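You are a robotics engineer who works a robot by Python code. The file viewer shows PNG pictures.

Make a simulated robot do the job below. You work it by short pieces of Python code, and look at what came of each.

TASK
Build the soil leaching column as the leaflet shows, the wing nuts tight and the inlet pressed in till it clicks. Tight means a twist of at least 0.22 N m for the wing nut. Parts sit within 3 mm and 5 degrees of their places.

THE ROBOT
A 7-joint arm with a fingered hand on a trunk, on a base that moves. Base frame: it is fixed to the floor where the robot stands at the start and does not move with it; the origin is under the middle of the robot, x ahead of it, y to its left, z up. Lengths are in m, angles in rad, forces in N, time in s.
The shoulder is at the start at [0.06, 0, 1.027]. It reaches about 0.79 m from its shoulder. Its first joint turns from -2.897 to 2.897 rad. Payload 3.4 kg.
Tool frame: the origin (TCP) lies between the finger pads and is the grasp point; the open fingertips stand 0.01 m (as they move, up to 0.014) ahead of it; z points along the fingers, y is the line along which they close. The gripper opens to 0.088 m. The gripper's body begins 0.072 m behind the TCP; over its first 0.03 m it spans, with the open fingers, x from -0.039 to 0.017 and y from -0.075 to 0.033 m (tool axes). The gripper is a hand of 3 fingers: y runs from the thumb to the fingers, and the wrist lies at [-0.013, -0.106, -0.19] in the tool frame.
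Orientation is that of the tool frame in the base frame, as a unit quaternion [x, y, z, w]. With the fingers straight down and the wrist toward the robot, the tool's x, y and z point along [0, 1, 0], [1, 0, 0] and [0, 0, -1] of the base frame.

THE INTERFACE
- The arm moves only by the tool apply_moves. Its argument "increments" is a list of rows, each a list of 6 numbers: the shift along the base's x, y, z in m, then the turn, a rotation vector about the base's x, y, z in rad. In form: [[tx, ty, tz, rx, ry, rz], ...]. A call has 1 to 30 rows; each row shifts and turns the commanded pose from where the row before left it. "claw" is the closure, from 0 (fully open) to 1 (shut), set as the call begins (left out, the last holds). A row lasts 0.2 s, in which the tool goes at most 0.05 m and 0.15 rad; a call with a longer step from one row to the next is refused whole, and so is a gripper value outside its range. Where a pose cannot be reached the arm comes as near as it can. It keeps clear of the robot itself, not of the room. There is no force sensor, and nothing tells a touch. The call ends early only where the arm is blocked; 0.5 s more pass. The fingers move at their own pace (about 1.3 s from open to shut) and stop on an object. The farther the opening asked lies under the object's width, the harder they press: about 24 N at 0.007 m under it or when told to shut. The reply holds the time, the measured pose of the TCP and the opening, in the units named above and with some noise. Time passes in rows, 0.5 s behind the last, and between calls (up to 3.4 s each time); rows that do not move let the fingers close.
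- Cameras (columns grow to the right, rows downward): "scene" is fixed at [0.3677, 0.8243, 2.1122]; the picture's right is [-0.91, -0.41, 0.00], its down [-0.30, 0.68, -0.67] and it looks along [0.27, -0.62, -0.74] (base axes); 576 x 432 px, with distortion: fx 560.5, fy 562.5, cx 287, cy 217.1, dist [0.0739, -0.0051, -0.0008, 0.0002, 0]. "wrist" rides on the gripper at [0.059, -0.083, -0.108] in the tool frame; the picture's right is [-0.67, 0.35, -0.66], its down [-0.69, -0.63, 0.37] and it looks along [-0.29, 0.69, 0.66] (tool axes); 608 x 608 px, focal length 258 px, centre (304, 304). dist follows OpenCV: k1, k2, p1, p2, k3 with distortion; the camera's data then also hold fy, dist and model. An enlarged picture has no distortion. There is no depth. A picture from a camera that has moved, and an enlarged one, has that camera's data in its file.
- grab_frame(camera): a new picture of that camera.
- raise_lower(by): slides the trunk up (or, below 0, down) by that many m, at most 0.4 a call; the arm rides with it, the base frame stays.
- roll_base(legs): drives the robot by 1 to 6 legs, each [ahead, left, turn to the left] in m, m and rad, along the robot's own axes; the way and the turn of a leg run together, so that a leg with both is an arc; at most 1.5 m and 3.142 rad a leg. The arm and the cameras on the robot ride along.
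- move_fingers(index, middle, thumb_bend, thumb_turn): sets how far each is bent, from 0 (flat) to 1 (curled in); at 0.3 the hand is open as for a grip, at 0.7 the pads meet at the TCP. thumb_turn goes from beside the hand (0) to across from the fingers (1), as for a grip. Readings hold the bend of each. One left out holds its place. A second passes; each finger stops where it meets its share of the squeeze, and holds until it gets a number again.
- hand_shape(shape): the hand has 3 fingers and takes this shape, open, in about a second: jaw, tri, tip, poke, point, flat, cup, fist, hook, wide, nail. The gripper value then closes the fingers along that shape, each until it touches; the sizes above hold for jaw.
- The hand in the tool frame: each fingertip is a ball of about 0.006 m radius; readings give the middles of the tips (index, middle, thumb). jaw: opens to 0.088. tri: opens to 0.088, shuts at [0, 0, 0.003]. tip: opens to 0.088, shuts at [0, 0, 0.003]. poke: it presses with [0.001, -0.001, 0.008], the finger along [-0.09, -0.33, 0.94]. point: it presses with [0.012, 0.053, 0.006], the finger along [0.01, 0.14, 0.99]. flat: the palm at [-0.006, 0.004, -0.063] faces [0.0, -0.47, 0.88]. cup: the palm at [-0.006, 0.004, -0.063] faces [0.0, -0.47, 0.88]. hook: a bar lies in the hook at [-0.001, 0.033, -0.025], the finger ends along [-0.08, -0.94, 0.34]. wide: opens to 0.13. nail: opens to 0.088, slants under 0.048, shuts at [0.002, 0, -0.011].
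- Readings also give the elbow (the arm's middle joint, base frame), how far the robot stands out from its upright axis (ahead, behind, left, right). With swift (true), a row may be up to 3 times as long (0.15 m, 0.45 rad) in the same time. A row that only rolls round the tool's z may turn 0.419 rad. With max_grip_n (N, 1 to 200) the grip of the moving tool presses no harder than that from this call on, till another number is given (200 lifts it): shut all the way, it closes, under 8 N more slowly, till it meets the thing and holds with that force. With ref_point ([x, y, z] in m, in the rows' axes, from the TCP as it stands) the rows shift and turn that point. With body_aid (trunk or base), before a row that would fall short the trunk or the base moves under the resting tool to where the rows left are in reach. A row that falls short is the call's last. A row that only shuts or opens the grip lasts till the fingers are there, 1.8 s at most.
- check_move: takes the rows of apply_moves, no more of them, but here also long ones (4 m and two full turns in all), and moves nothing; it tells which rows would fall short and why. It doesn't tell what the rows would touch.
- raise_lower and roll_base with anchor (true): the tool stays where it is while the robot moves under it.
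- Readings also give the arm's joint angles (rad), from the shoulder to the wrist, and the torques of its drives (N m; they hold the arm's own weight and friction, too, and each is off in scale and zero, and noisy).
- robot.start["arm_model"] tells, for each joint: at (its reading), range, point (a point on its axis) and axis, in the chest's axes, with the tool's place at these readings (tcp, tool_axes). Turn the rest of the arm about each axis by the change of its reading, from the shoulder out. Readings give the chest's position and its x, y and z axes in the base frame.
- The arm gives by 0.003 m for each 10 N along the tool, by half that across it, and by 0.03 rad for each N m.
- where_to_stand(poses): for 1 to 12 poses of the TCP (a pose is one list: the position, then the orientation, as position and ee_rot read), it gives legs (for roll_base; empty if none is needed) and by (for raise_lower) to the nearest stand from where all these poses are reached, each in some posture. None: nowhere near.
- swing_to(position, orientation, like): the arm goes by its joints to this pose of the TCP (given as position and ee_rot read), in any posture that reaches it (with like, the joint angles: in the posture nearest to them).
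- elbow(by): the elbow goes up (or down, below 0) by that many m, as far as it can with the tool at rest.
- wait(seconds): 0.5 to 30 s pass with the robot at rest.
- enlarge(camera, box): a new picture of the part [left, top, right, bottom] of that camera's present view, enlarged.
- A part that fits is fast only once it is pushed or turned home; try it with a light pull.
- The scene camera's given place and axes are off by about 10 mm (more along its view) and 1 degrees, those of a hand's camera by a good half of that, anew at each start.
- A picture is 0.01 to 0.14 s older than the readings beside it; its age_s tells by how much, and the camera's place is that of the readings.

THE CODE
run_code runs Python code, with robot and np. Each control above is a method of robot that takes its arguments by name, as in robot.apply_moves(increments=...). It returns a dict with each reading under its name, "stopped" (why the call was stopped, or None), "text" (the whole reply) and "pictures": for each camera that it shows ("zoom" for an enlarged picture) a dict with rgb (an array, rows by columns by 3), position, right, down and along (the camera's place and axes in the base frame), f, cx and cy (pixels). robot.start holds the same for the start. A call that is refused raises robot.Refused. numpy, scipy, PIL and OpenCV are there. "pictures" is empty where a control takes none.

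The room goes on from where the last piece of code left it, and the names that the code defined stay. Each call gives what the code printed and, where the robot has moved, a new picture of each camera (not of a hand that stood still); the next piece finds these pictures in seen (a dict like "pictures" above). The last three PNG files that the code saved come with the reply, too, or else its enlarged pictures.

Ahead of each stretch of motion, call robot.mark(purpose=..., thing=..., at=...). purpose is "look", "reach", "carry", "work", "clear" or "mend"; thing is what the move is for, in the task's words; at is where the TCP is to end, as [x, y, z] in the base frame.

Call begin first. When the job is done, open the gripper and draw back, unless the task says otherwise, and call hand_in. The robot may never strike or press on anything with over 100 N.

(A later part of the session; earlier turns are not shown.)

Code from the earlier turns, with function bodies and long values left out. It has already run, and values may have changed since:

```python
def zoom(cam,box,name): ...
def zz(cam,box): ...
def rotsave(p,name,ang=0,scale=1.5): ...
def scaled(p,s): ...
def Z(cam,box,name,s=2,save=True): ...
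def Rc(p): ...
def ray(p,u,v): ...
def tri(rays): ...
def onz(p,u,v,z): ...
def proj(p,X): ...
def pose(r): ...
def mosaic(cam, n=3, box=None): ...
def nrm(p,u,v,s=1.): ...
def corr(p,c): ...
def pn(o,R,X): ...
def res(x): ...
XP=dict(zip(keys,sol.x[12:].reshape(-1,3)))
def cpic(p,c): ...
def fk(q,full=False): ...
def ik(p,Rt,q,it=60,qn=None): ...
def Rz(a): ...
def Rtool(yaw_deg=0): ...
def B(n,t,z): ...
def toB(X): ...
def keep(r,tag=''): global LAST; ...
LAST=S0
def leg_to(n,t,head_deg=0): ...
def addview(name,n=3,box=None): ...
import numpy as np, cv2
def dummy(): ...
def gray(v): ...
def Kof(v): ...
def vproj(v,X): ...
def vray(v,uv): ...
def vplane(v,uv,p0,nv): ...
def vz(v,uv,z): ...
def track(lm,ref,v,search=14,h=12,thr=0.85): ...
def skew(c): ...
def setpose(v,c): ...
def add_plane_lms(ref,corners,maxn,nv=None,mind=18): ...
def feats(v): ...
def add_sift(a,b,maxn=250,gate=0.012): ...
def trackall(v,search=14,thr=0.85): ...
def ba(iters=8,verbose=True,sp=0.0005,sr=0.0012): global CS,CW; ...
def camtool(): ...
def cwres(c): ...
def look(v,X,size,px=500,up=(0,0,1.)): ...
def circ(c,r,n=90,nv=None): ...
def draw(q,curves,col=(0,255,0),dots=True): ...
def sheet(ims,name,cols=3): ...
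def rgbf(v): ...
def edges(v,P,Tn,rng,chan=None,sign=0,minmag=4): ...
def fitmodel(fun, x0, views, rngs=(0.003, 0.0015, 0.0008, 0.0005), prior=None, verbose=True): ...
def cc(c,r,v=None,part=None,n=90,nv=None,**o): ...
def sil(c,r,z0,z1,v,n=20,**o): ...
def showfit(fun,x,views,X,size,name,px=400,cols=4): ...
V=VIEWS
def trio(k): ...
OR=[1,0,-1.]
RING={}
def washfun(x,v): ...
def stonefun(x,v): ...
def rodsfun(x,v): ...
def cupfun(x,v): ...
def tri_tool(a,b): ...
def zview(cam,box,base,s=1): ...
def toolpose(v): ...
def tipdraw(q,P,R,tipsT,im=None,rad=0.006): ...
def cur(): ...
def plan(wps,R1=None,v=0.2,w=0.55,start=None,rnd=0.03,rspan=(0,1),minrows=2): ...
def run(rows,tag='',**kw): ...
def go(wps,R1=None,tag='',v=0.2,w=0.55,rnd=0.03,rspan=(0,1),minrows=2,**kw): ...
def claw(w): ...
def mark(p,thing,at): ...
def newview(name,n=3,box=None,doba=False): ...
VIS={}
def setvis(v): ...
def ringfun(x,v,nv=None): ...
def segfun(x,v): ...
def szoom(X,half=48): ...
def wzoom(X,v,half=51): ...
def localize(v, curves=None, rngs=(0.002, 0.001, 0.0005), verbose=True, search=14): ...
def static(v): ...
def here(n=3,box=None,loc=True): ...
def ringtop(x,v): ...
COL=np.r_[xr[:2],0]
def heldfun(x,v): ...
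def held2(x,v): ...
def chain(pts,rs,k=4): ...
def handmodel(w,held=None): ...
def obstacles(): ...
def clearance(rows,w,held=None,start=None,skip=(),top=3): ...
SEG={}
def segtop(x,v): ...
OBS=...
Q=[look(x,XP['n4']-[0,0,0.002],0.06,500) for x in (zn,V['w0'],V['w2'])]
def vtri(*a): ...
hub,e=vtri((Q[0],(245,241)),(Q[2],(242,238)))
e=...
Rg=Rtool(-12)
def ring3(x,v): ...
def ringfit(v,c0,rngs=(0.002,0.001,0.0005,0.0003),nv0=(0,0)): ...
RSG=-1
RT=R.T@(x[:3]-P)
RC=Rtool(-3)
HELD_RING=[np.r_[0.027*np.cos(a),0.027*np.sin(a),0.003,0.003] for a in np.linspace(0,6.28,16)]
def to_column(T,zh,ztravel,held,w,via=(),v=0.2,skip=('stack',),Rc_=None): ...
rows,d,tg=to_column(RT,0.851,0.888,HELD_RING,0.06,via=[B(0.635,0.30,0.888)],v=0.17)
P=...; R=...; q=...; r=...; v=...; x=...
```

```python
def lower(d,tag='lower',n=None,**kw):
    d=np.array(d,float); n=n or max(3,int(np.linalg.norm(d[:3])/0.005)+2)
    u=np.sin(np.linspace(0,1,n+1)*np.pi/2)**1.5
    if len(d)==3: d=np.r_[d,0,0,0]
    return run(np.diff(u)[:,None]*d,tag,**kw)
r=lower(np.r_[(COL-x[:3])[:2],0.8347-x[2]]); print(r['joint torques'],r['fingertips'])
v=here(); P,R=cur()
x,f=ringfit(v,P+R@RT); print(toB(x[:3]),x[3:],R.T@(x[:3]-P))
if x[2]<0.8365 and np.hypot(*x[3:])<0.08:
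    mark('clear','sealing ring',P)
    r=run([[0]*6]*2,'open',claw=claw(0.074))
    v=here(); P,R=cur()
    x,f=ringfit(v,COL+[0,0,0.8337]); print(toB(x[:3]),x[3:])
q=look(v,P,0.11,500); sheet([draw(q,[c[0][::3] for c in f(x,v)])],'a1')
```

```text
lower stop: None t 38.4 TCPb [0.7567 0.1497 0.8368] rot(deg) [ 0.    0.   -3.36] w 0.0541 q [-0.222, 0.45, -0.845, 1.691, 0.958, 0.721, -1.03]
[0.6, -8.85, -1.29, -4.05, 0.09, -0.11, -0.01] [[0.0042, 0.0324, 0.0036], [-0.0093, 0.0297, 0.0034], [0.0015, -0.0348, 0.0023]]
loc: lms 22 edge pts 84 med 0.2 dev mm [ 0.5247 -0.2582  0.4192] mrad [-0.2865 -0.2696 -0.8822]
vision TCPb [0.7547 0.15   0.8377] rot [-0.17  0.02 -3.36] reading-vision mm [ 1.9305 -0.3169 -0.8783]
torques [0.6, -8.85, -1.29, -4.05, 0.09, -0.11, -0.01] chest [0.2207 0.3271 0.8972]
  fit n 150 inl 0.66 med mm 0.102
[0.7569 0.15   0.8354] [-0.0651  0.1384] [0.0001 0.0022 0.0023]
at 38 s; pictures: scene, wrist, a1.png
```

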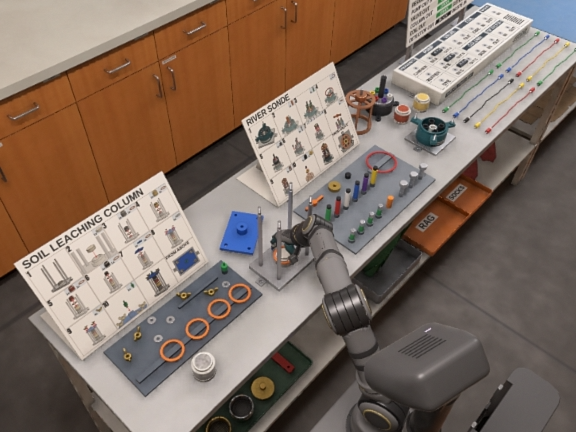

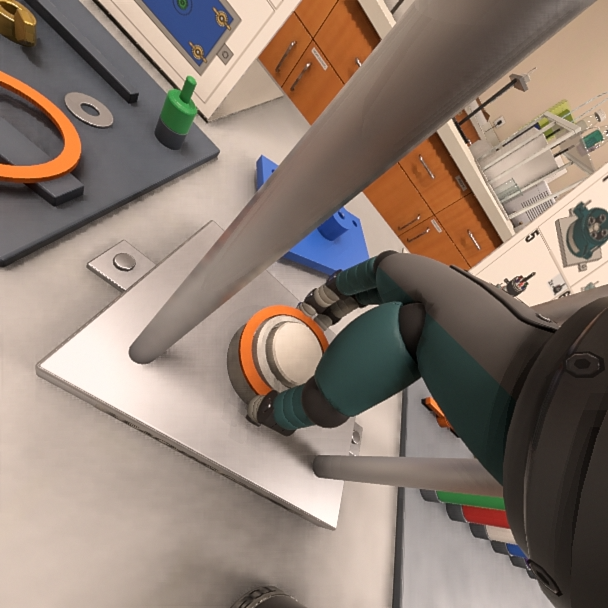

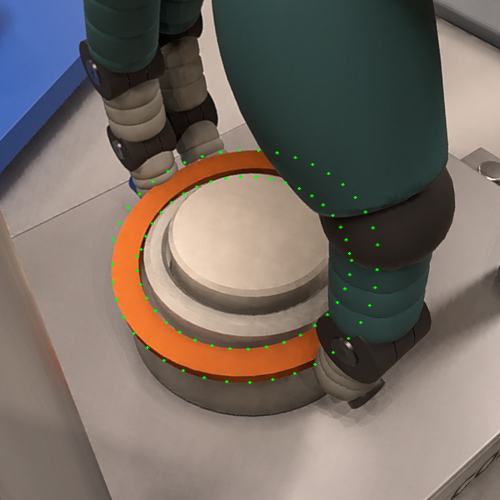

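```python
zw=wzoom(P+R@[0,0.01,0],v); zs=szoom(P)
x2,f=ringfit([v,zs],x[:3],nv0=x[3:]); print(toB(x2[:3]),toB(np.r_[x2[3:],1]))
qa=look(V['S'],XP['cup'],0.09,400); qb=look(V['w0'],XP['cup'],0.09,400)
print('tube end',toB(vtri((qa,(43,125)),(qb,(163,88)))[0]))
sheet([look(v,COL+[0,0,0.835],0.085,700)['rgb'],look(zs,COL+[0,0,0.835],0.1,700)['rgb']],'a1')
```

```text
fit n 254 inl 0.6 med mm 0.095
[0.7549 0.1507 0.8379] [-0.031   0.1354  1.    ]
tube end [0.8043 0.1482 0.825 ]
at 38 s; pictures: a1.png
```

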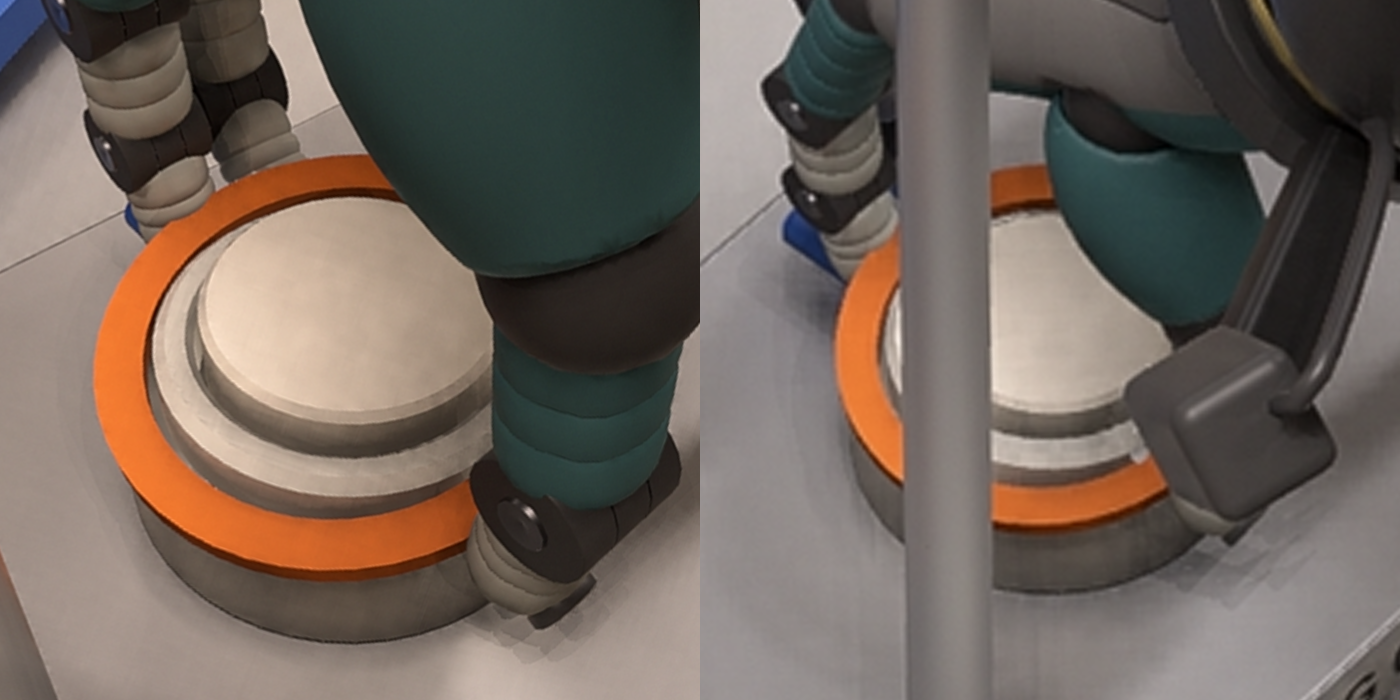

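```python
mark('carry','sealing ring',P+B(0,-0.0015,0))
r=run([np.r_[B(0,-0.001,0.0003),0,0,0],np.r_[B(0,-0.0006,0),0,0,0],[0]*6],'shift'); print(r['joint torques'],r['fingertips'])
v=here(); P,R=cur(); zs=szoom(P)
x2,f=ringfit([v,zs],x2[:3],nv0=x2[3:]); print(toB(x2[:3]),toB(np.r_[x2[3:],1]))
sheet([look(v,COL+[0,0,0.835],0.085,500)['rgb'],look(zs,COL+[0,0,0.835],0.1,500)['rgb']],'a1')
```

```text
shift stop: None t 39.1 TCPb [0.7538 0.1486 0.8384] rot(deg) [ 0.    0.   -3.29] w 0.0545 q [-0.215, 0.452, -0.841, 1.689, 0.962, 0.723, -1.037]
[1.93, -9.02, -1.84, -4.39, -0.08, -0.12, -0.04] [[0.0042, 0.0324, 0.0036], [-0.0087, 0.0308, 0.0035], [0.0002, -0.0351, 0.0029]]
loc: lms 21 edge pts 82 med 0.25 dev mm [ 1.1835 -0.2573  0.1611] mrad [-1.3025  0.4143 -0.3924]
vision TCPb [0.7546 0.149  0.837 ] rot [-0.16  0.01 -3.27] reading-vision mm [-0.8603 -0.4753  1.3748]
torques [1.93, -9.02, -1.84, -4.39, -0.08, -0.12, -0.04] chest [0.2208 0.3273 0.8972]
  fit n 244 inl 0.64 med mm 0.09
[0.755  0.1494 0.8373] [-0.0436  0.0998  1.    ]
at 39 s; pictures: scene, wrist, a1.png
```

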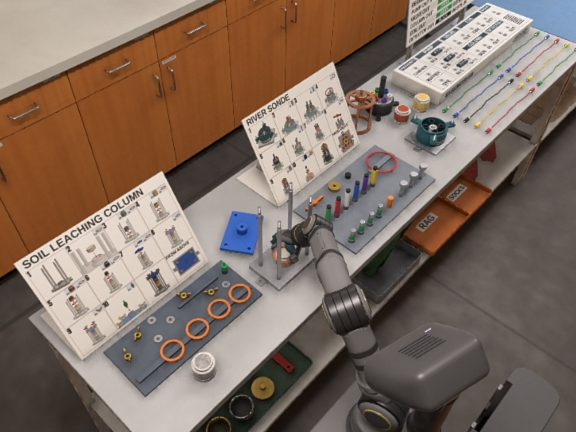

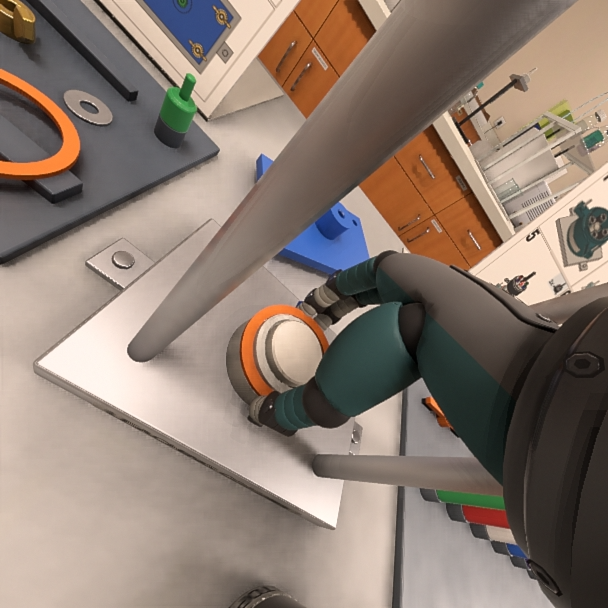

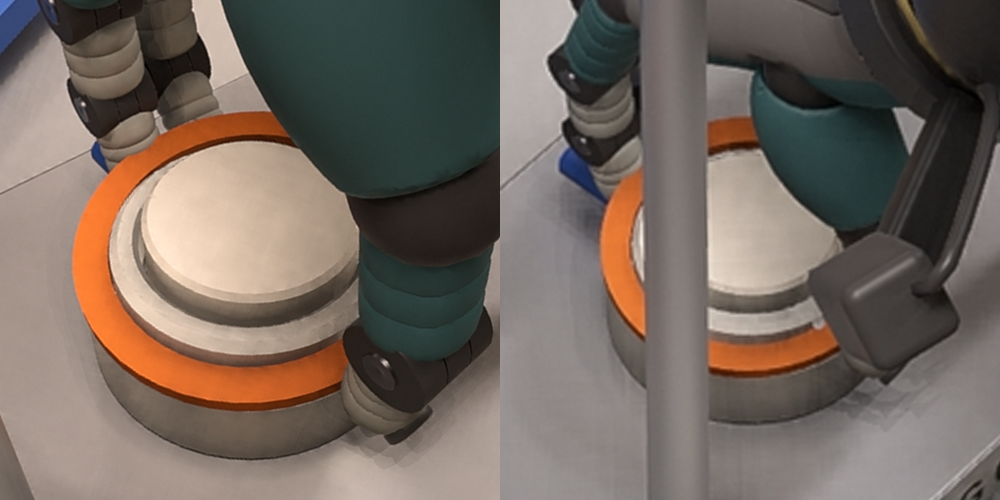

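```python
mark('clear','sealing ring',P+[0,0,0.001])
r=run([[0,0,0.0007,0,0,0],[0]*6,[0]*6],'open',claw=claw(0.074))
v=here(); P,R=cur(); zs=szoom(P)
x2,f=ringfit([v,zs],COL+[0,0,0.8337]); print(toB(x2[:3]),toB(np.r_[x2[3:],1]))
sheet([look(v,COL+[0,0,0.835],0.085,500)['rgb'],look(zs,COL+[0,0,0.835],0.1,500)['rgb']],'a1')
```

```text
open stop: None t 40.7 TCPb [0.7534 0.148  0.8386] rot(deg) [-0.03  0.16 -3.29] w 0.0749 q [-0.215, 0.452, -0.843, 1.688, 0.958, 0.726, -1.033]
loc: lms 21 edge pts 83 med 0.29 dev mm [ 1.1913 -0.2629  0.1108] mrad [-1.1339  0.4091 -0.4096]
vision TCPb [0.7543 0.1485 0.8372] rot [-0.15  0.13 -3.3 ] reading-vision mm [-0.8388 -0.4331  1.4079]
torques [0.31, -10.01, -1.7, -6.1, 0.23, -0.26, 0.04] chest [0.2207 0.3272 0.8972]
  fit n 239 inl 0.76 med mm 0.062
[0.7546 0.1494 0.8342] [-0.0007 -0.0036  1.    ]
at 41 s; pictures: scene, wrist, a1.png
```

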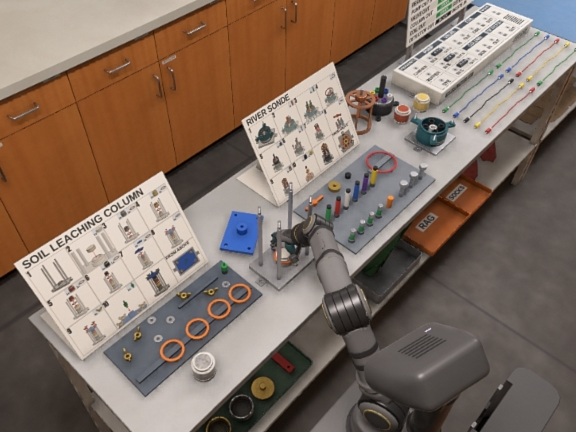

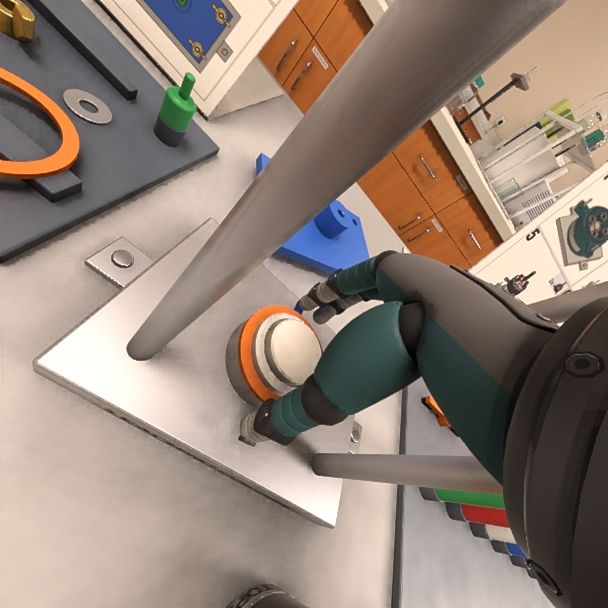

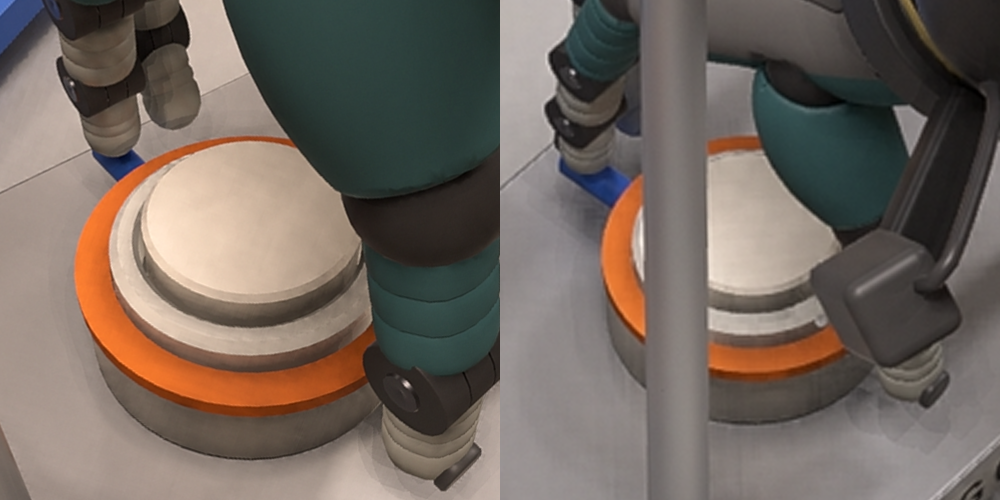

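```python
def from_column(wps,ztravel,w,R1=None,v=0.2,rnd=None,held=None,rspan=(0.35,0.95),skip=('stack',)):
    P,R=cur(); p=toB(P)
    rows=plan([B(p[0]-0.002,p[1],ztravel-0.006),B(0.632,p[1]+0.003,ztravel)]+list(wps),R1,v=v,rnd=[0.016,0.04]+(rnd or [0.05]*(len(wps)-1)),rspan=rspan)
    d=clearance(rows,w,held,skip=skip); print(robot.check_move(increments=rows[:30].tolist())['text'].split('\n')[0])
    return rows,d
def segfit(v,c,ztop,nv=False,rngs=(0.002,0.001,0.0005,0.0003),free=True):
    # soil disc, shoulder rim and flanks of a standing or held segment
    def f(x,v):
        c=np.r_[x[:2],x[2] if free else ztop]; n_=np.array([x[3],x[4],1.]) if nv else np.array([0,0,1.]); out=[cc(c,0.0203,v,nv=n_)]
        for P,T,o in [cc(c-[0,0,0.0077],0.029,v,1),cc(c-[0,0,0.052],0.029,v,1),cc(c-[0,0,0.0077],0.023,v,1)]+sil(c,0.0286,c[2]-0.04,c[2]-0.012,v,14):
            d=P-c; out.append((c+np.c_[d[:,0]+n_[0]*d[:,2],d[:,1]+n_[1]*d[:,2],d[:,2]-n_[0]*d[:,0]-n_[1]*d[:,1]],T,o))
        return out
    x=fitmodel(f,np.r_[c[:2],ztop,0,0],v if isinstance(v,list) else [v],rngs=rngs,prior=[.01,.01,.002,.05,.05])
    return x,f
g=toB(SEG['gravel']); tg=B(g[0],g[1]+0.001,0.872)
rows,d=from_column([B(0.64,0.33,0.885),B(g[0],g[1]+0.001,0.888),tg],0.872,0.078,Rtool(-3),rnd=[0.1,0.03])
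if d>0.004:
    mark('reach','gravel segment',B(g[0],g[1],0.833))
    r=run(np.r_[rows,np.zeros((1,6))],'to gravel',claw=claw(0.078))
    v=here(); P,R=cur()
    x,f=segfit(v,SEG['gravel'],0.8515,free=False); print(toB(x[:3]),g)
    q=look(v,SEG['gravel']+[0,0,0.03],0.1,500); sheet([draw(q,[c[0][::2] for c in f(x,v)])],'a1')
```

```text
clear: [('NR', 11, 'flange', 0), ('gravel', 16, 'thumb', 15), ('NL', 22, 'middle', 6)] rows 16
every row is in reach
to gravel stop: None t 45.4 TCPb [0.6712 0.5326 0.8739] rot(deg) [ 0.32  0.05 -2.95] w 0.0796 q [-0.286, 0.054, 0.33, 1.925, -0.614, 0.721, 1.038]
loc: lms 172 edge pts 139 med 0.24 dev mm [ 0.2369 -0.5047  1.3323] mrad [ 1.0241 -0.6444  0.7585]
vision TCPb [0.6722 0.5338 0.8731] rot [ 0.19  0.07 -2.85] reading-vision mm [-0.9522 -1.1642  0.8493]
torques [0.79, -7.64, -0.4, -6.78, -0.12, -0.3, 0.01] chest [0.2205 0.3276 0.8972]
  fit n 236 inl 0.52 med mm 0.128
[0.6705 0.5328 0.8515] [0.6706 0.5328 0.7997]
at 45 s; pictures: scene, wrist, a1.png
```

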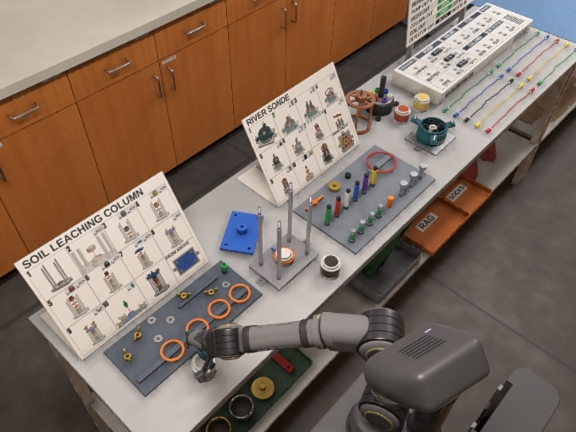

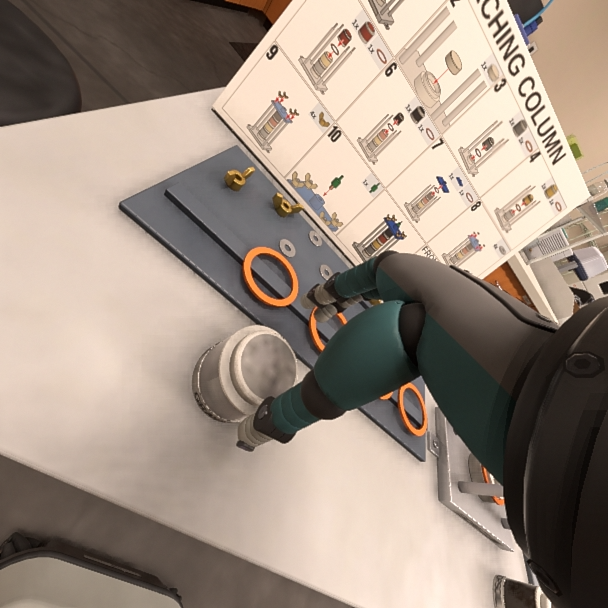

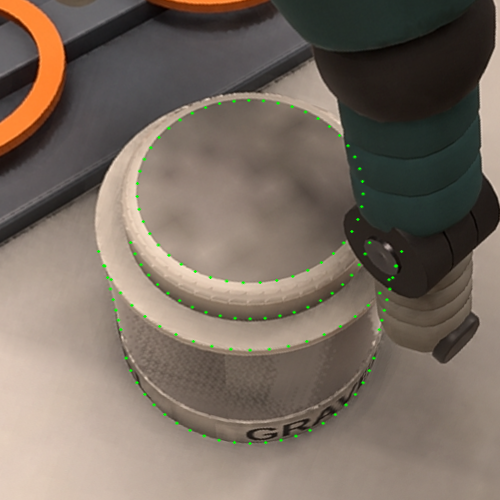

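```python
Rg=Rtool(-3); tg=np.r_[x[:2],0.836]-Rg@[-0.0008,0,0]
r=run(plan([tg],Rg,v=0.08),'down')
r=run([[0]*6],'close',claw=1.0,max_grip_n=14); print(r['fingertips'],r['joint torques'])
v=here(); P,R=cur()
x,f=segfit(v,x,0.8515,nv=True,free=False); ST=R.T@(np.r_[x[:2],0.8515]-P); print(toB(x[:3]),x[3:],ST)
q=look(v,P,0.1,500); sheet([tipdraw(q,P,R,LAST['fingertips'],draw(q,[c[0][::2] for c in f(x,v)]))],'a1')
```

```text
down stop: None t 46.7 TCPb [0.6693 0.5335 0.8361] rot(deg) [-0.11 -0.35 -2.95] w 0.0796 q [-0.307, 0.099, 0.321, 2.005, -0.745, 0.637, 1.187]
close stop: None t 48.6 TCPb [0.6691 0.5336 0.8361] rot(deg) [-0.11 -0.35 -2.95] w 0.0512 q [-0.307, 0.099, 0.321, 2.005, -0.745, 0.637, 1.187]
[[0.0054, 0.0307, 0.0025], [-0.0092, 0.0308, 0.0027], [-0.0007, -0.0327, 0.0027]] [0.48, -8.86, -0.25, -6.28, -0.23, -0.29, 0.03]
loc: lms 155 edge pts 100 med 0.26 dev mm [0.0879 0.6427 0.2824] mrad [ 0.7469  0.819  -0.6912]
vision TCPb [0.6696 0.5336 0.8354] rot [-0.22 -0.26 -2.87] reading-vision mm [-0.5431  0.0209  0.7096]
torques [0.48, -8.86, -0.25, -6.28, -0.23, -0.29, 0.03] chest [0.2205 0.3276 0.8972]
  fit n 182 inl 0.54 med mm 0.122
[0.6703 0.5328 0.8515] [-0.0124  0.0071] [-0.0009  0.0007 -0.0161]
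at 49 s; pictures: scene, wrist, a1.png
```

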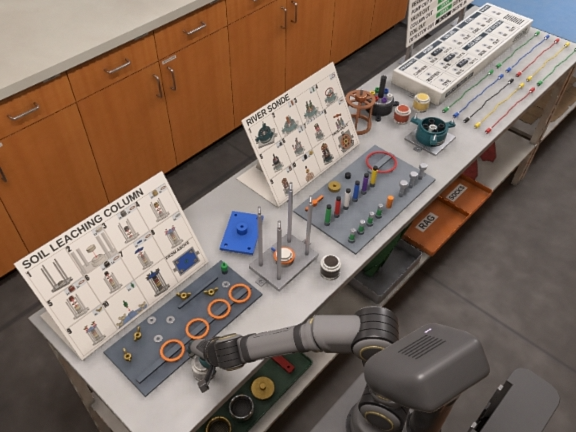

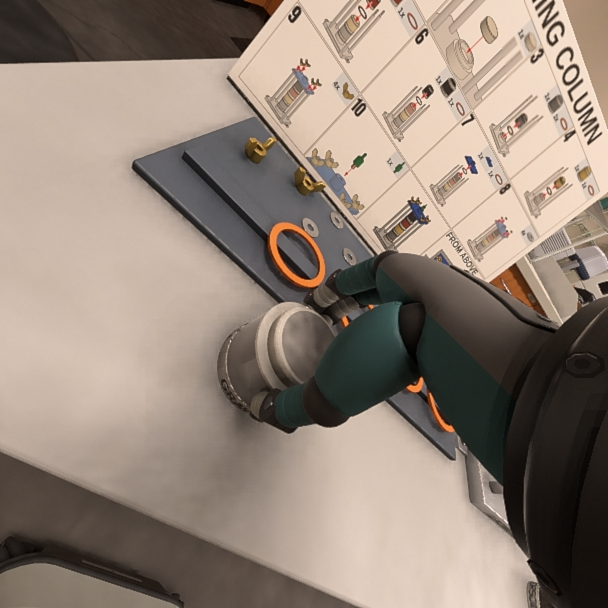

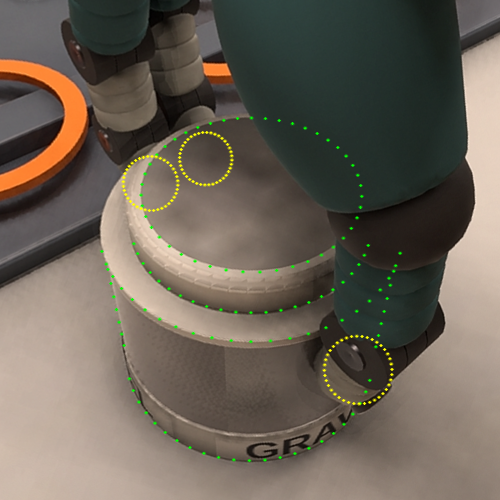

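```python
def heldseg(T): return [np.r_[T[0],T[1],T[2]+z,0.029] for z in (0.025,)]+[np.r_[T[0]+0.025*np.cos(a),T[1]+0.025*np.sin(a),T[2]+z,0.004] for a in np.linspace(0,6.28,12) for z in(0.012,0.048)]
SREF=v
rows,d,tg=to_column(ST,0.884,0.905,heldseg(ST),0.058,via=[B(0.635,0.33,0.905)],v=0.16)
if d>0.004:
    mark('carry','gravel segment',tg-[0,0,0.014])
    r=run(np.r_[rows,np.zeros((1,6))],'to col')
    v=here(); P,R=cur(); zs=szoom(P-[0,0,0.02])
    c0=P+R@ST
    x,f=segfit([v,zs],c0,c0[2],nv=True); print(toB(x[:3]),toB(np.r_[x[3:],1]),R.T@(x[:3]-P),'rigid',toB(c0))
    sheet([draw(look(a,P-[0,0,0.02],0.12,500),[c[0][::2] for c in f(x,a)]) for a in (v,zs)],'a1')
```

```text
clear: [('gravel', -53, 'held', 0), ('NR', 13, 'flange', 19), ('topsoil', 22, 'held', 14)] rows 20
every row is in reach
at 49 s; pictures: scene, wrist
```

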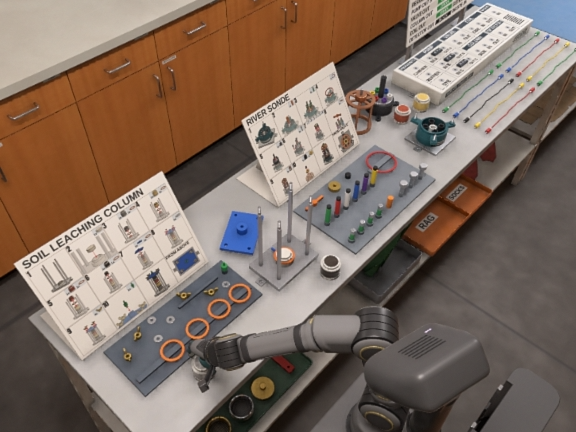

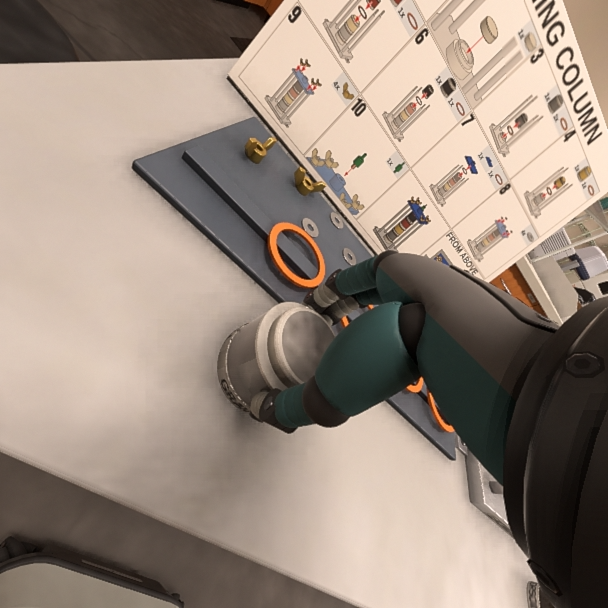

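```python
OBS.pop('gravel')
rows,d,tg=to_column(ST,0.884,0.905,heldseg(ST),0.058,via=[B(0.635,0.33,0.905)],v=0.16)
if d>0.004:
    mark('carry','gravel segment',tg-[0,0,0.014])
    r=run(np.r_[rows,np.zeros((1,6))],'to col')
    v=here(); P,R=cur(); zs=szoom(P-[0,0,0.02])
    c0=P+R@ST
    x,f=segfit([v,zs],c0,c0[2],nv=True); print(toB(x[:3]),toB(np.r_[x[3:],1]),R.T@(x[:3]-P),'rigid',toB(c0))
    sheet([draw(look(a,P-[0,0,0.02],0.12,500),[c[0][::2] for c in f(x,a)]) for a in (v,zs)],'a1')
```

```text
clear: [('NR', 13, 'flange', 19), ('topsoil', 22, 'held', 14), ('NL', 25, 'held', 16)] rows 20
every row is in reach
to col stop: None t 53.2 TCPb [0.7542 0.1503 0.8833] rot(deg) [ 0.36  0.3  -3.2 ] w 0.0491 q [-0.274, 0.415, -0.925, 1.599, 0.859, 0.834, -0.911]
loc: lms 28 edge pts 111 med 0.2 dev mm [ 0.4733 -0.1558 -0.8704] mrad [0.3034 0.0291 0.2947]
vision TCPb [0.7551 0.151  0.8837] rot [ 0.12  0.22 -3.19] reading-vision mm [-0.919  -0.7244 -0.402 ]
torques [-0.12, -11.04, -1.84, -6.65, 0.3, -0.45, 0.04] chest [0.2209 0.3271 0.8974]
  fit n 338 inl 0.47 med mm 0.179
[0.7554 0.1496 0.9001] [ 0.0007 -0.0205  1.    ] [-0.0013  0.0003 -0.0164] rigid [0.7558 0.1501 0.8998]
at 53 s; pictures: scene, wrist, a1.png
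```

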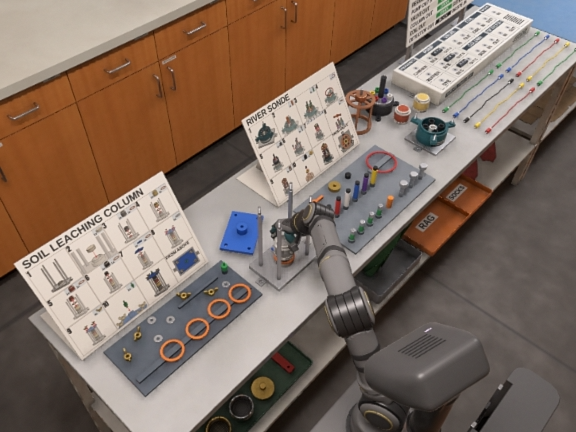

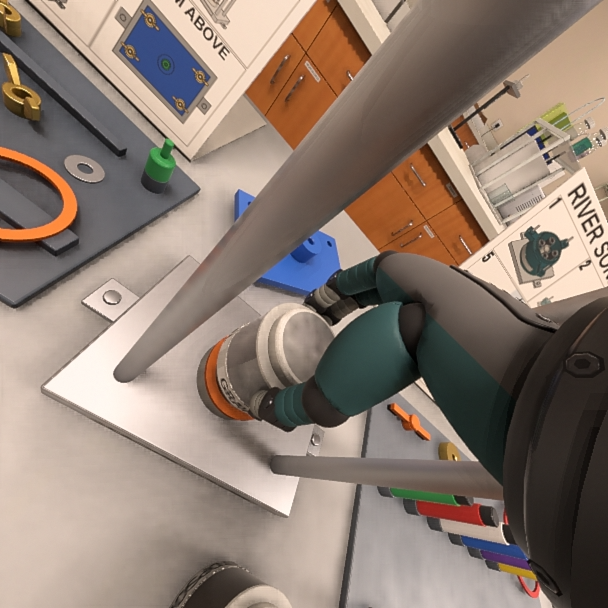

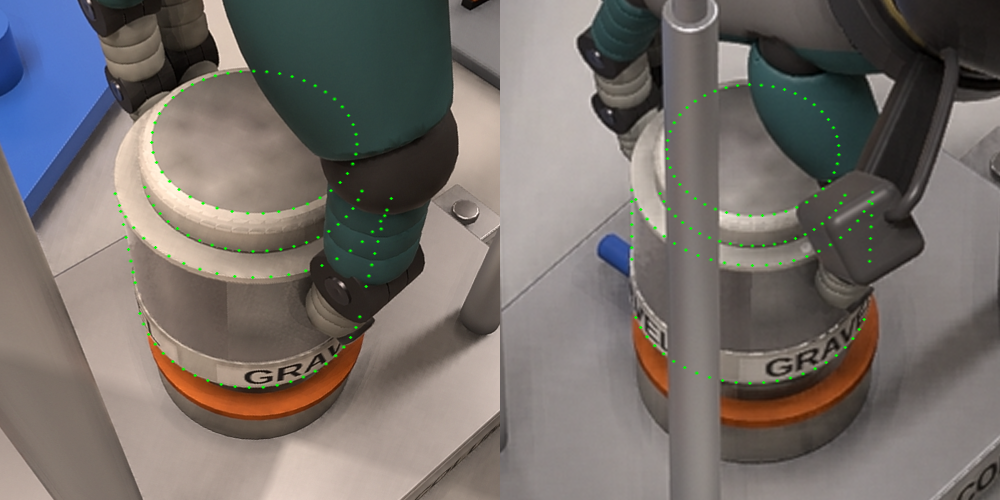

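```python
d=B(-0.0005,-0.0013,-0.0142)
rows=[np.r_[d[:2]*a,d[2]*b,0,0,0] for a,b in ((0.6,0.15),(0.4,0.25),(0,0.25),(0,0.2),(0,0.11),(0,0.04))]
r=run(rows,'lower'); print(r['joint torques'],r['fingertips'])
v=here(); P,R=cur(); zs=szoom(P-[0,0,0.02])
c0=P+R@ST
x,f=segfit([v,zs],c0,c0[2],nv=True); print(toB(x[:3]),toB(np.r_[x[3:],1]),R.T@(x[:3]-P),'rigid',toB(c0))
sheet([look(a,P-[0,0,0.02],0.12,500)['rgb'] for a in (v,zs)],'a1')
```

```text
lower stop: None t 54.5 TCPb [0.7537 0.1483 0.8714] rot(deg) [ 0.25 -0.04 -3.2 ] w 0.0478 q [-0.253, 0.422, -0.902, 1.628, 0.888, 0.805, -0.951]
[1.66, -7.82, -1.6, -4.38, -0.08, -0.2, -0.09] [[0.0044, 0.0318, 0.0026], [-0.0088, 0.0295, 0.0028], [0.0007, -0.0319, 0.0019]]
loc: lms 25 edge pts 103 med 0.32 dev mm [ 1.344   0.5164 -0.5346] mrad [ 0.3762 -0.8656  0.5122]
vision TCPb [0.7538 0.1484 0.8715] rot [ 0.11  0.02 -3.21] reading-vision mm [-0.0692 -0.0443 -0.1266]
torques [1.66, -7.82, -1.6, -4.38, -0.08, -0.2, -0.09] chest [0.2207 0.3273 0.8975]
  fit n 347 inl 0.49 med mm 0.177
[0.754  0.1462 0.8884] [-0.0093 -0.0517  1.    ] [-0.0021  0.0003 -0.0168] rigid [0.7545 0.1475 0.8876]
at 55 s; pictures: scene, wrist, a1.png
```

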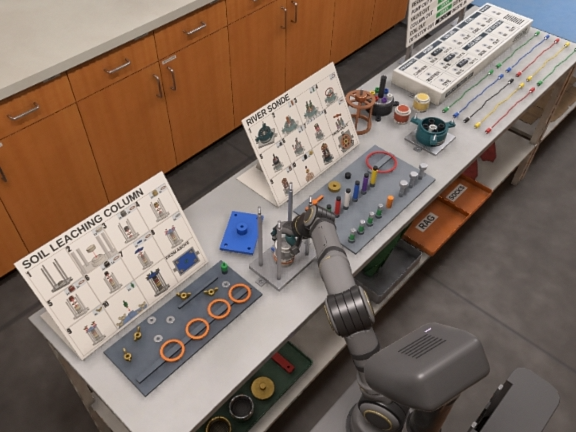

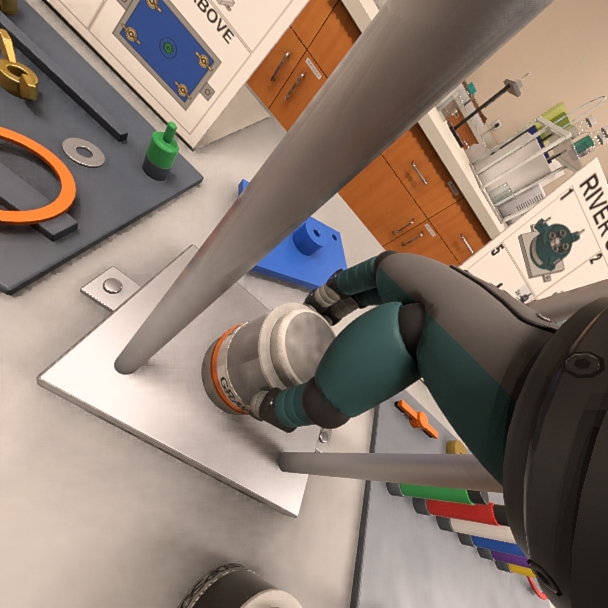

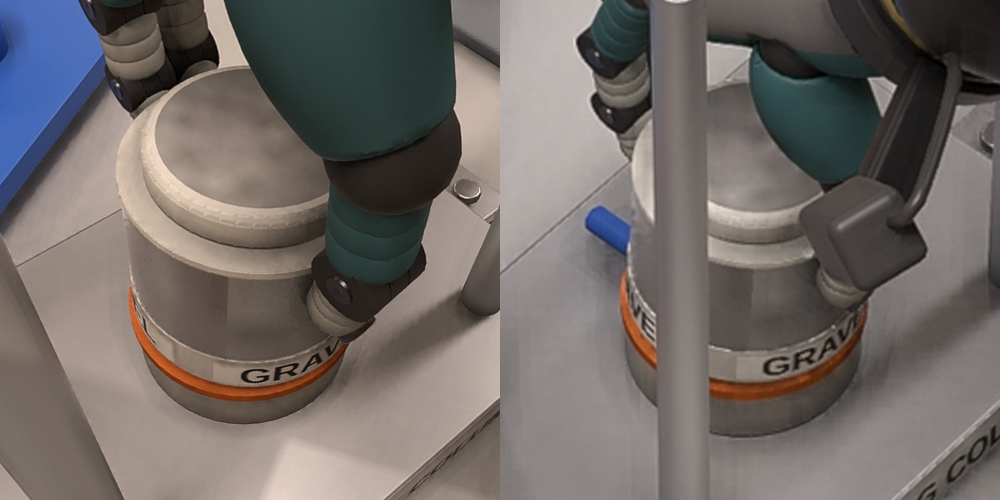

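```python
r=run([np.r_[B(0.0003,0.001,0.0003),0,0,0],np.r_[B(0.0002,0.0009,0),0,0,0],[0]*6,[0]*6],'shift'); print(r['joint torques'],r['fingertips'])
v=here(); P,R=cur(); zs=szoom(P-[0,0,0.02])
c0=P+R@ST
x,f=segfit([v,zs],c0,c0[2],nv=True); print(toB(x[:3]),toB(np.r_[x[3:],1]),R.T@(x[:3]-P),'rigid',toB(c0))
sheet([look(a,P-[0,0,0.02],0.12,500)['rgb'] for a in (v,zs)],'a1')
```

```text
shift stop: None t 55.4 TCPb [0.7532 0.1496 0.87  ] rot(deg) [ 0.16  0.03 -3.2 ] w 0.0477 q [-0.26, 0.421, -0.902, 1.632, 0.885, 0.799, -0.946]
[1.31, -9.5, -2.01, -5.64, 0.02, -0.32, 0.0] [[0.0044, 0.0318, 0.0026], [-0.0088, 0.0295, 0.0028], [-0.0002, -0.0329, 0.0016]]
loc: lms 25 edge pts 101 med 0.21 dev mm [-0.157   0.2502 -0.7863] mrad [ 1.1833  0.6267 -1.2905]
vision TCPb [0.754  0.1505 0.8704] rot [ 0.08  0.12 -3.2 ] reading-vision mm [-0.7744 -0.8521 -0.3575]
torques [1.31, -9.5, -2.01, -5.64, 0.02, -0.32, 0.0] chest [0.2208 0.3273 0.8973]
  fit n 349 inl 0.47 med mm 0.179
[0.7543 0.149  0.8871] [ 0.0004 -0.002   1.    ] [-0.0015  0.0003 -0.0168] rigid [0.7547 0.1496 0.8865]
at 55 s; pictures: scene, wrist, a1.png
```

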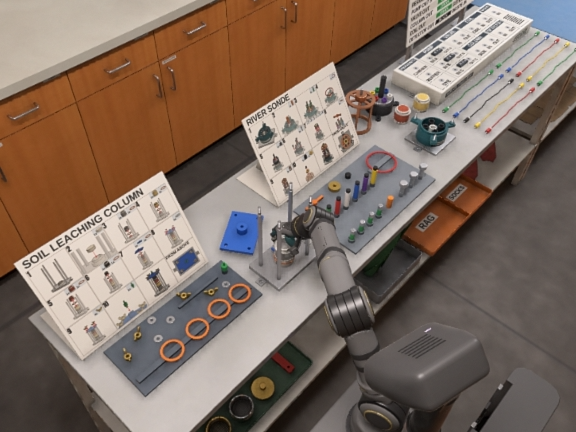

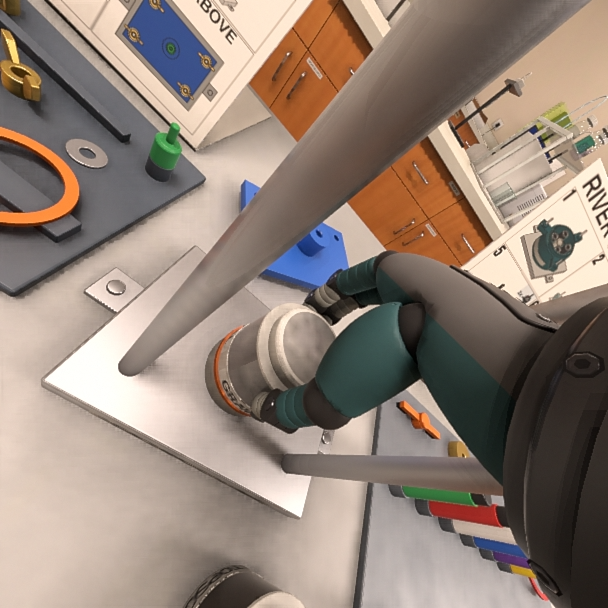

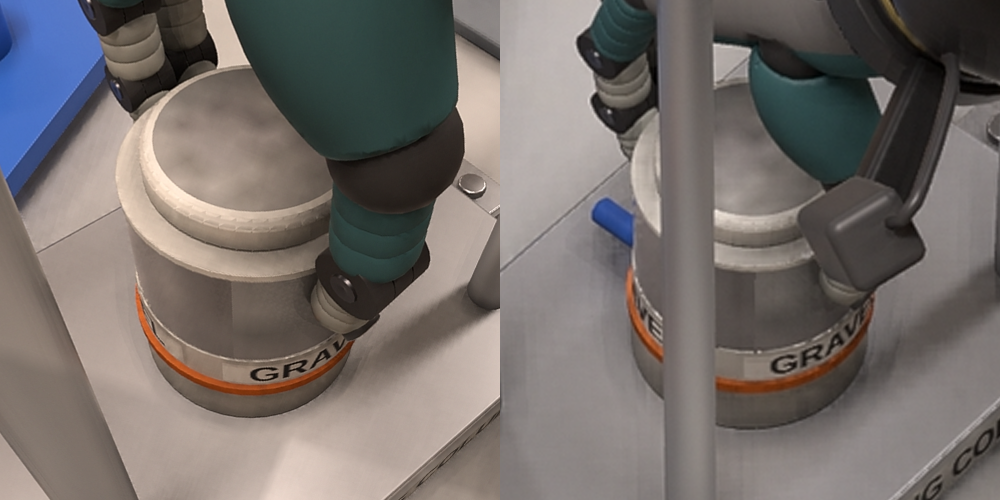

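```python
mark('clear','gravel segment',P)
r=run([[0]*6]*2,'open',claw=claw(0.072))
VIS.update(t=LAST['time_s'])   # the hand has not moved
OBS['stack']=(COL[:2],0.029,0.887)
def reach_ring(k,ztravel,via=None,yaw=-3):
    global x,v,P,R
    c=toB(RING[k][:3]); tg=B(c[0],c[1]+0.0005,0.840)
    wps=[B(0.636,0.29,ztravel-0.005),B(c[0],c[1]+0.0005,0.885),tg] if via is None else list(via)+[tg]
    rows,d=from_column(wps,ztravel,0.072,Rtool(yaw),rnd=[0.08,0.035][-(len(wps)-1):])
    if d>0.004:
        mark('reach','sealing ring',B(c[0],c[1],0.82))
        r=run(np.r_[rows,np.zeros((1,6))],'to '+k)
        v=here(); P,R=cur()
        x=fitmodel(lambda x,v:ringtop(np.r_[x,0.8184,0.03,0.024],v),RING[k][:2],[v],rngs=(0.002,0.001,0.0005)); print(toB(np.r_[x,0]),c)
reach_ring('r4',0.915)
zs=szoom(COL+[0,0,0.86])
xg,f=segfit([zs],COL,0.8862,nv=True); print('gravel',toB(xg[:3]),xg[3:])
sheet([look(zs,COL+[0,0,0.86],0.12,400)['rgb']],'a1')
```

```text
open stop: None t 57.0 TCPb [0.7529 0.1492 0.8699] rot(deg) [ 0.27  0.37 -3.2 ] w 0.0712 q [-0.258, 0.421, -0.902, 1.632, 0.883, 0.801, -0.946]
clear: [('NR', 13, 'flange', 0), ('NL', 25, 'middle', 6), ('FR', 25, 'palm', 0)] rows 18
every row is in reach
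to r4 stop: None t 61.2 TCPb [0.7643 0.5543 0.8376] rot(deg) [ 0.13  0.19 -2.79] w 0.0707 q [-0.517, 0.419, 0.012, 1.555, -0.548, 0.681, 0.92]
loc: lms 116 edge pts 167 med 0.27 dev mm [ 0.8717 -0.1662 -0.3959] mrad [ 1.496   1.0792 -0.0555]
vision TCPb [0.7645 0.5545 0.839 ] rot [-0.04  0.28 -2.84] reading-vision mm [-0.2623 -0.1885 -1.3501]
torques [0.91, -12.87, -0.16, -6.16, -0.09, -0.43, 0.02] chest [0.2207 0.3277 0.8974]
  fit n 80 inl 0.95 med mm 0.013
[0.7646 0.5545 0.    ] [0.7647 0.5545 0.8184]
  fit n 220 inl 0.52 med mm 0.138
gravel [0.7435 0.1615 0.9069] [-0.0068 -0.0136]
at 61 s; pictures: scene, wrist, a1.png
```

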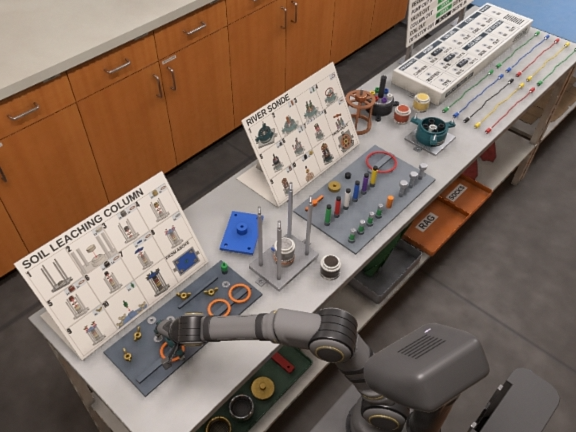

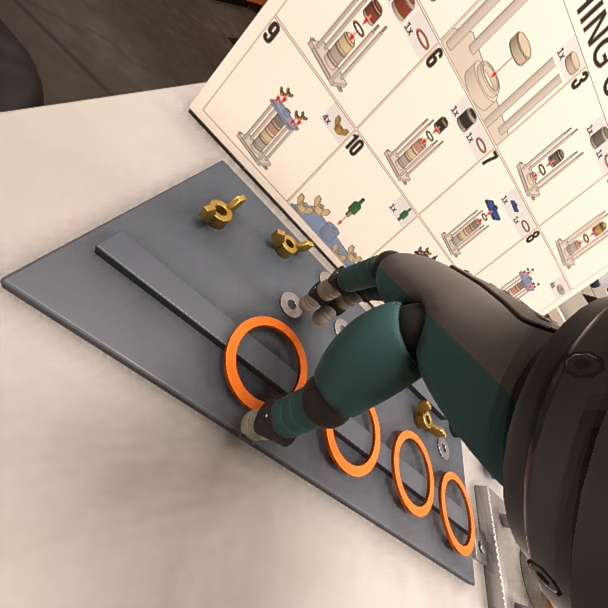

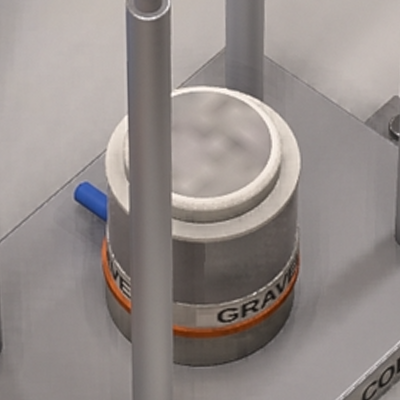

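```python
def pick_ring(k,Rg):
    global x,v,P,R,RT,f
    tg=np.r_[x[:2],0.8202]-Rg@[-0.0005,0,0]
    r=run(plan([tg],Rg,v=0.06),'down')
    r=run([[0]*6],'close',claw=1.0,max_grip_n=6); print(r['fingertips'],r['joint torques'])
    v=here(); P,R=cur()
    x,f=ringfit(v,np.r_[x[:2],0.8184]); RT=R.T@(x[:3]-P); print(toB(x[:3]),x[3:],RT)
    ok=0.05<r['width']<0.06 and np.hypot(*x[3:])<0.08
    if ok: RING.pop(k)
    return ok
def ring_to_col(ztop,ztravel,via):
    global x,v,P,R,f,zs
    rows,d,tg=to_column(RT,ztop+0.011,ztravel,HELD_RING,0.06,via=via,v=0.17)
    if d>0.004:
        mark('carry','sealing ring',tg-[0,0,0.013])
        r=run(np.r_[rows,np.zeros((1,6))],'to col')
        v=here(); P,R=cur(); zs=szoom(P)
        x,f=ringfit([v,zs],P+R@RT); print('ring',toB(x[:3]),toB(np.r_[x[3:],1]),R.T@(x[:3]-P))
        xg,fg=segfit([v,zs],COL,ztop,nv=False); print('below',toB(xg[:3]))
        sheet([draw(look(a,P-[0,0,0.01],0.11,500),[c[0][::3] for c in f(x,a)+fg(xg,a)]) for a in (v,zs)],'a1')
if pick_ring('r4',Rtool(-3)):
    ring_to_col(0.8862,0.92,[B(0.635,0.30,0.92)])
```

```text
down stop: None t 62.2 TCPb [0.7625 0.5541 0.8213] rot(deg) [ 0.44 -0.18 -3.36] w 0.0707 q [-0.538, 0.443, -0.01, 1.585, -0.581, 0.632, 0.977]
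close stop: None t 63.7 TCPb [0.7625 0.5539 0.8215] rot(deg) [ 0.35 -0.11 -3.36] w 0.0536 q [-0.538, 0.442, -0.01, 1.585, -0.581, 0.632, 0.977]
[[0.0056, 0.0318, 0.0023], [-0.0093, 0.0331, 0.0036], [-0.0002, -0.0349, 0.0016]] [0.31, -12.5, -0.39, -6.28, -0.16, -0.34, 0.04]
loc: lms 101 edge pts 155 med 0.31 dev mm [ 0.7983 -0.5592  0.7468] mrad [ 1.5783 -0.1836  0.0082]
vision TCPb [0.7649 0.5558 0.8209] rot [ 0.21 -0.07 -3.26] reading-vision mm [-2.4111 -1.9427  0.56  ]
torques [0.31, -12.5, -0.39, -6.28, -0.16, -0.34, 0.04] chest [0.2208 0.3277 0.8974]
  fit n 153 inl 0.84 med mm 0.04
[0.7653 0.5536 0.819 ] [0.0092 0.0177] [-0.0022  0.0005  0.002 ]
clear: [('NR', 14, 'flange', 20), ('NL', 22, 'held', 18), ('FR', 26, 'palm', 20)] rows 21
every row is in reach
to col stop: None t 68.4 TCPb [0.7539 0.151  0.8973] rot(deg) [ 0.16  0.03 -2.53] w 0.0535 q [-0.333, 0.428, -1.016, 1.576, 0.883, 0.885, -0.916]
loc: lms 30 edge pts 122 med 0.19 dev mm [-0.8862  1.7991 -0.3035] mrad [-0.4739  0.7627  1.1797]
vision TCPb [0.7536 0.1519 0.8979] rot [-0.04  0.09 -2.64] reading-vision mm [ 0.3048 -0.884  -0.6268]
torques [0.16, -9.9, -1.74, -5.88, 0.29, -0.37, 0.0] chest [0.2203 0.3275 0.8969]
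  fit n 257 inl 0.69 med mm 0.068
ring [0.7537 0.1497 0.8956] [0.0033 0.011  1.    ] [-0.0022  0.0002  0.0023]
  fit n 391 inl 0.44 med mm 0.231
below [0.7542 0.1492 0.8869]
at 68 s; pictures: scene, wrist, a1.png
```

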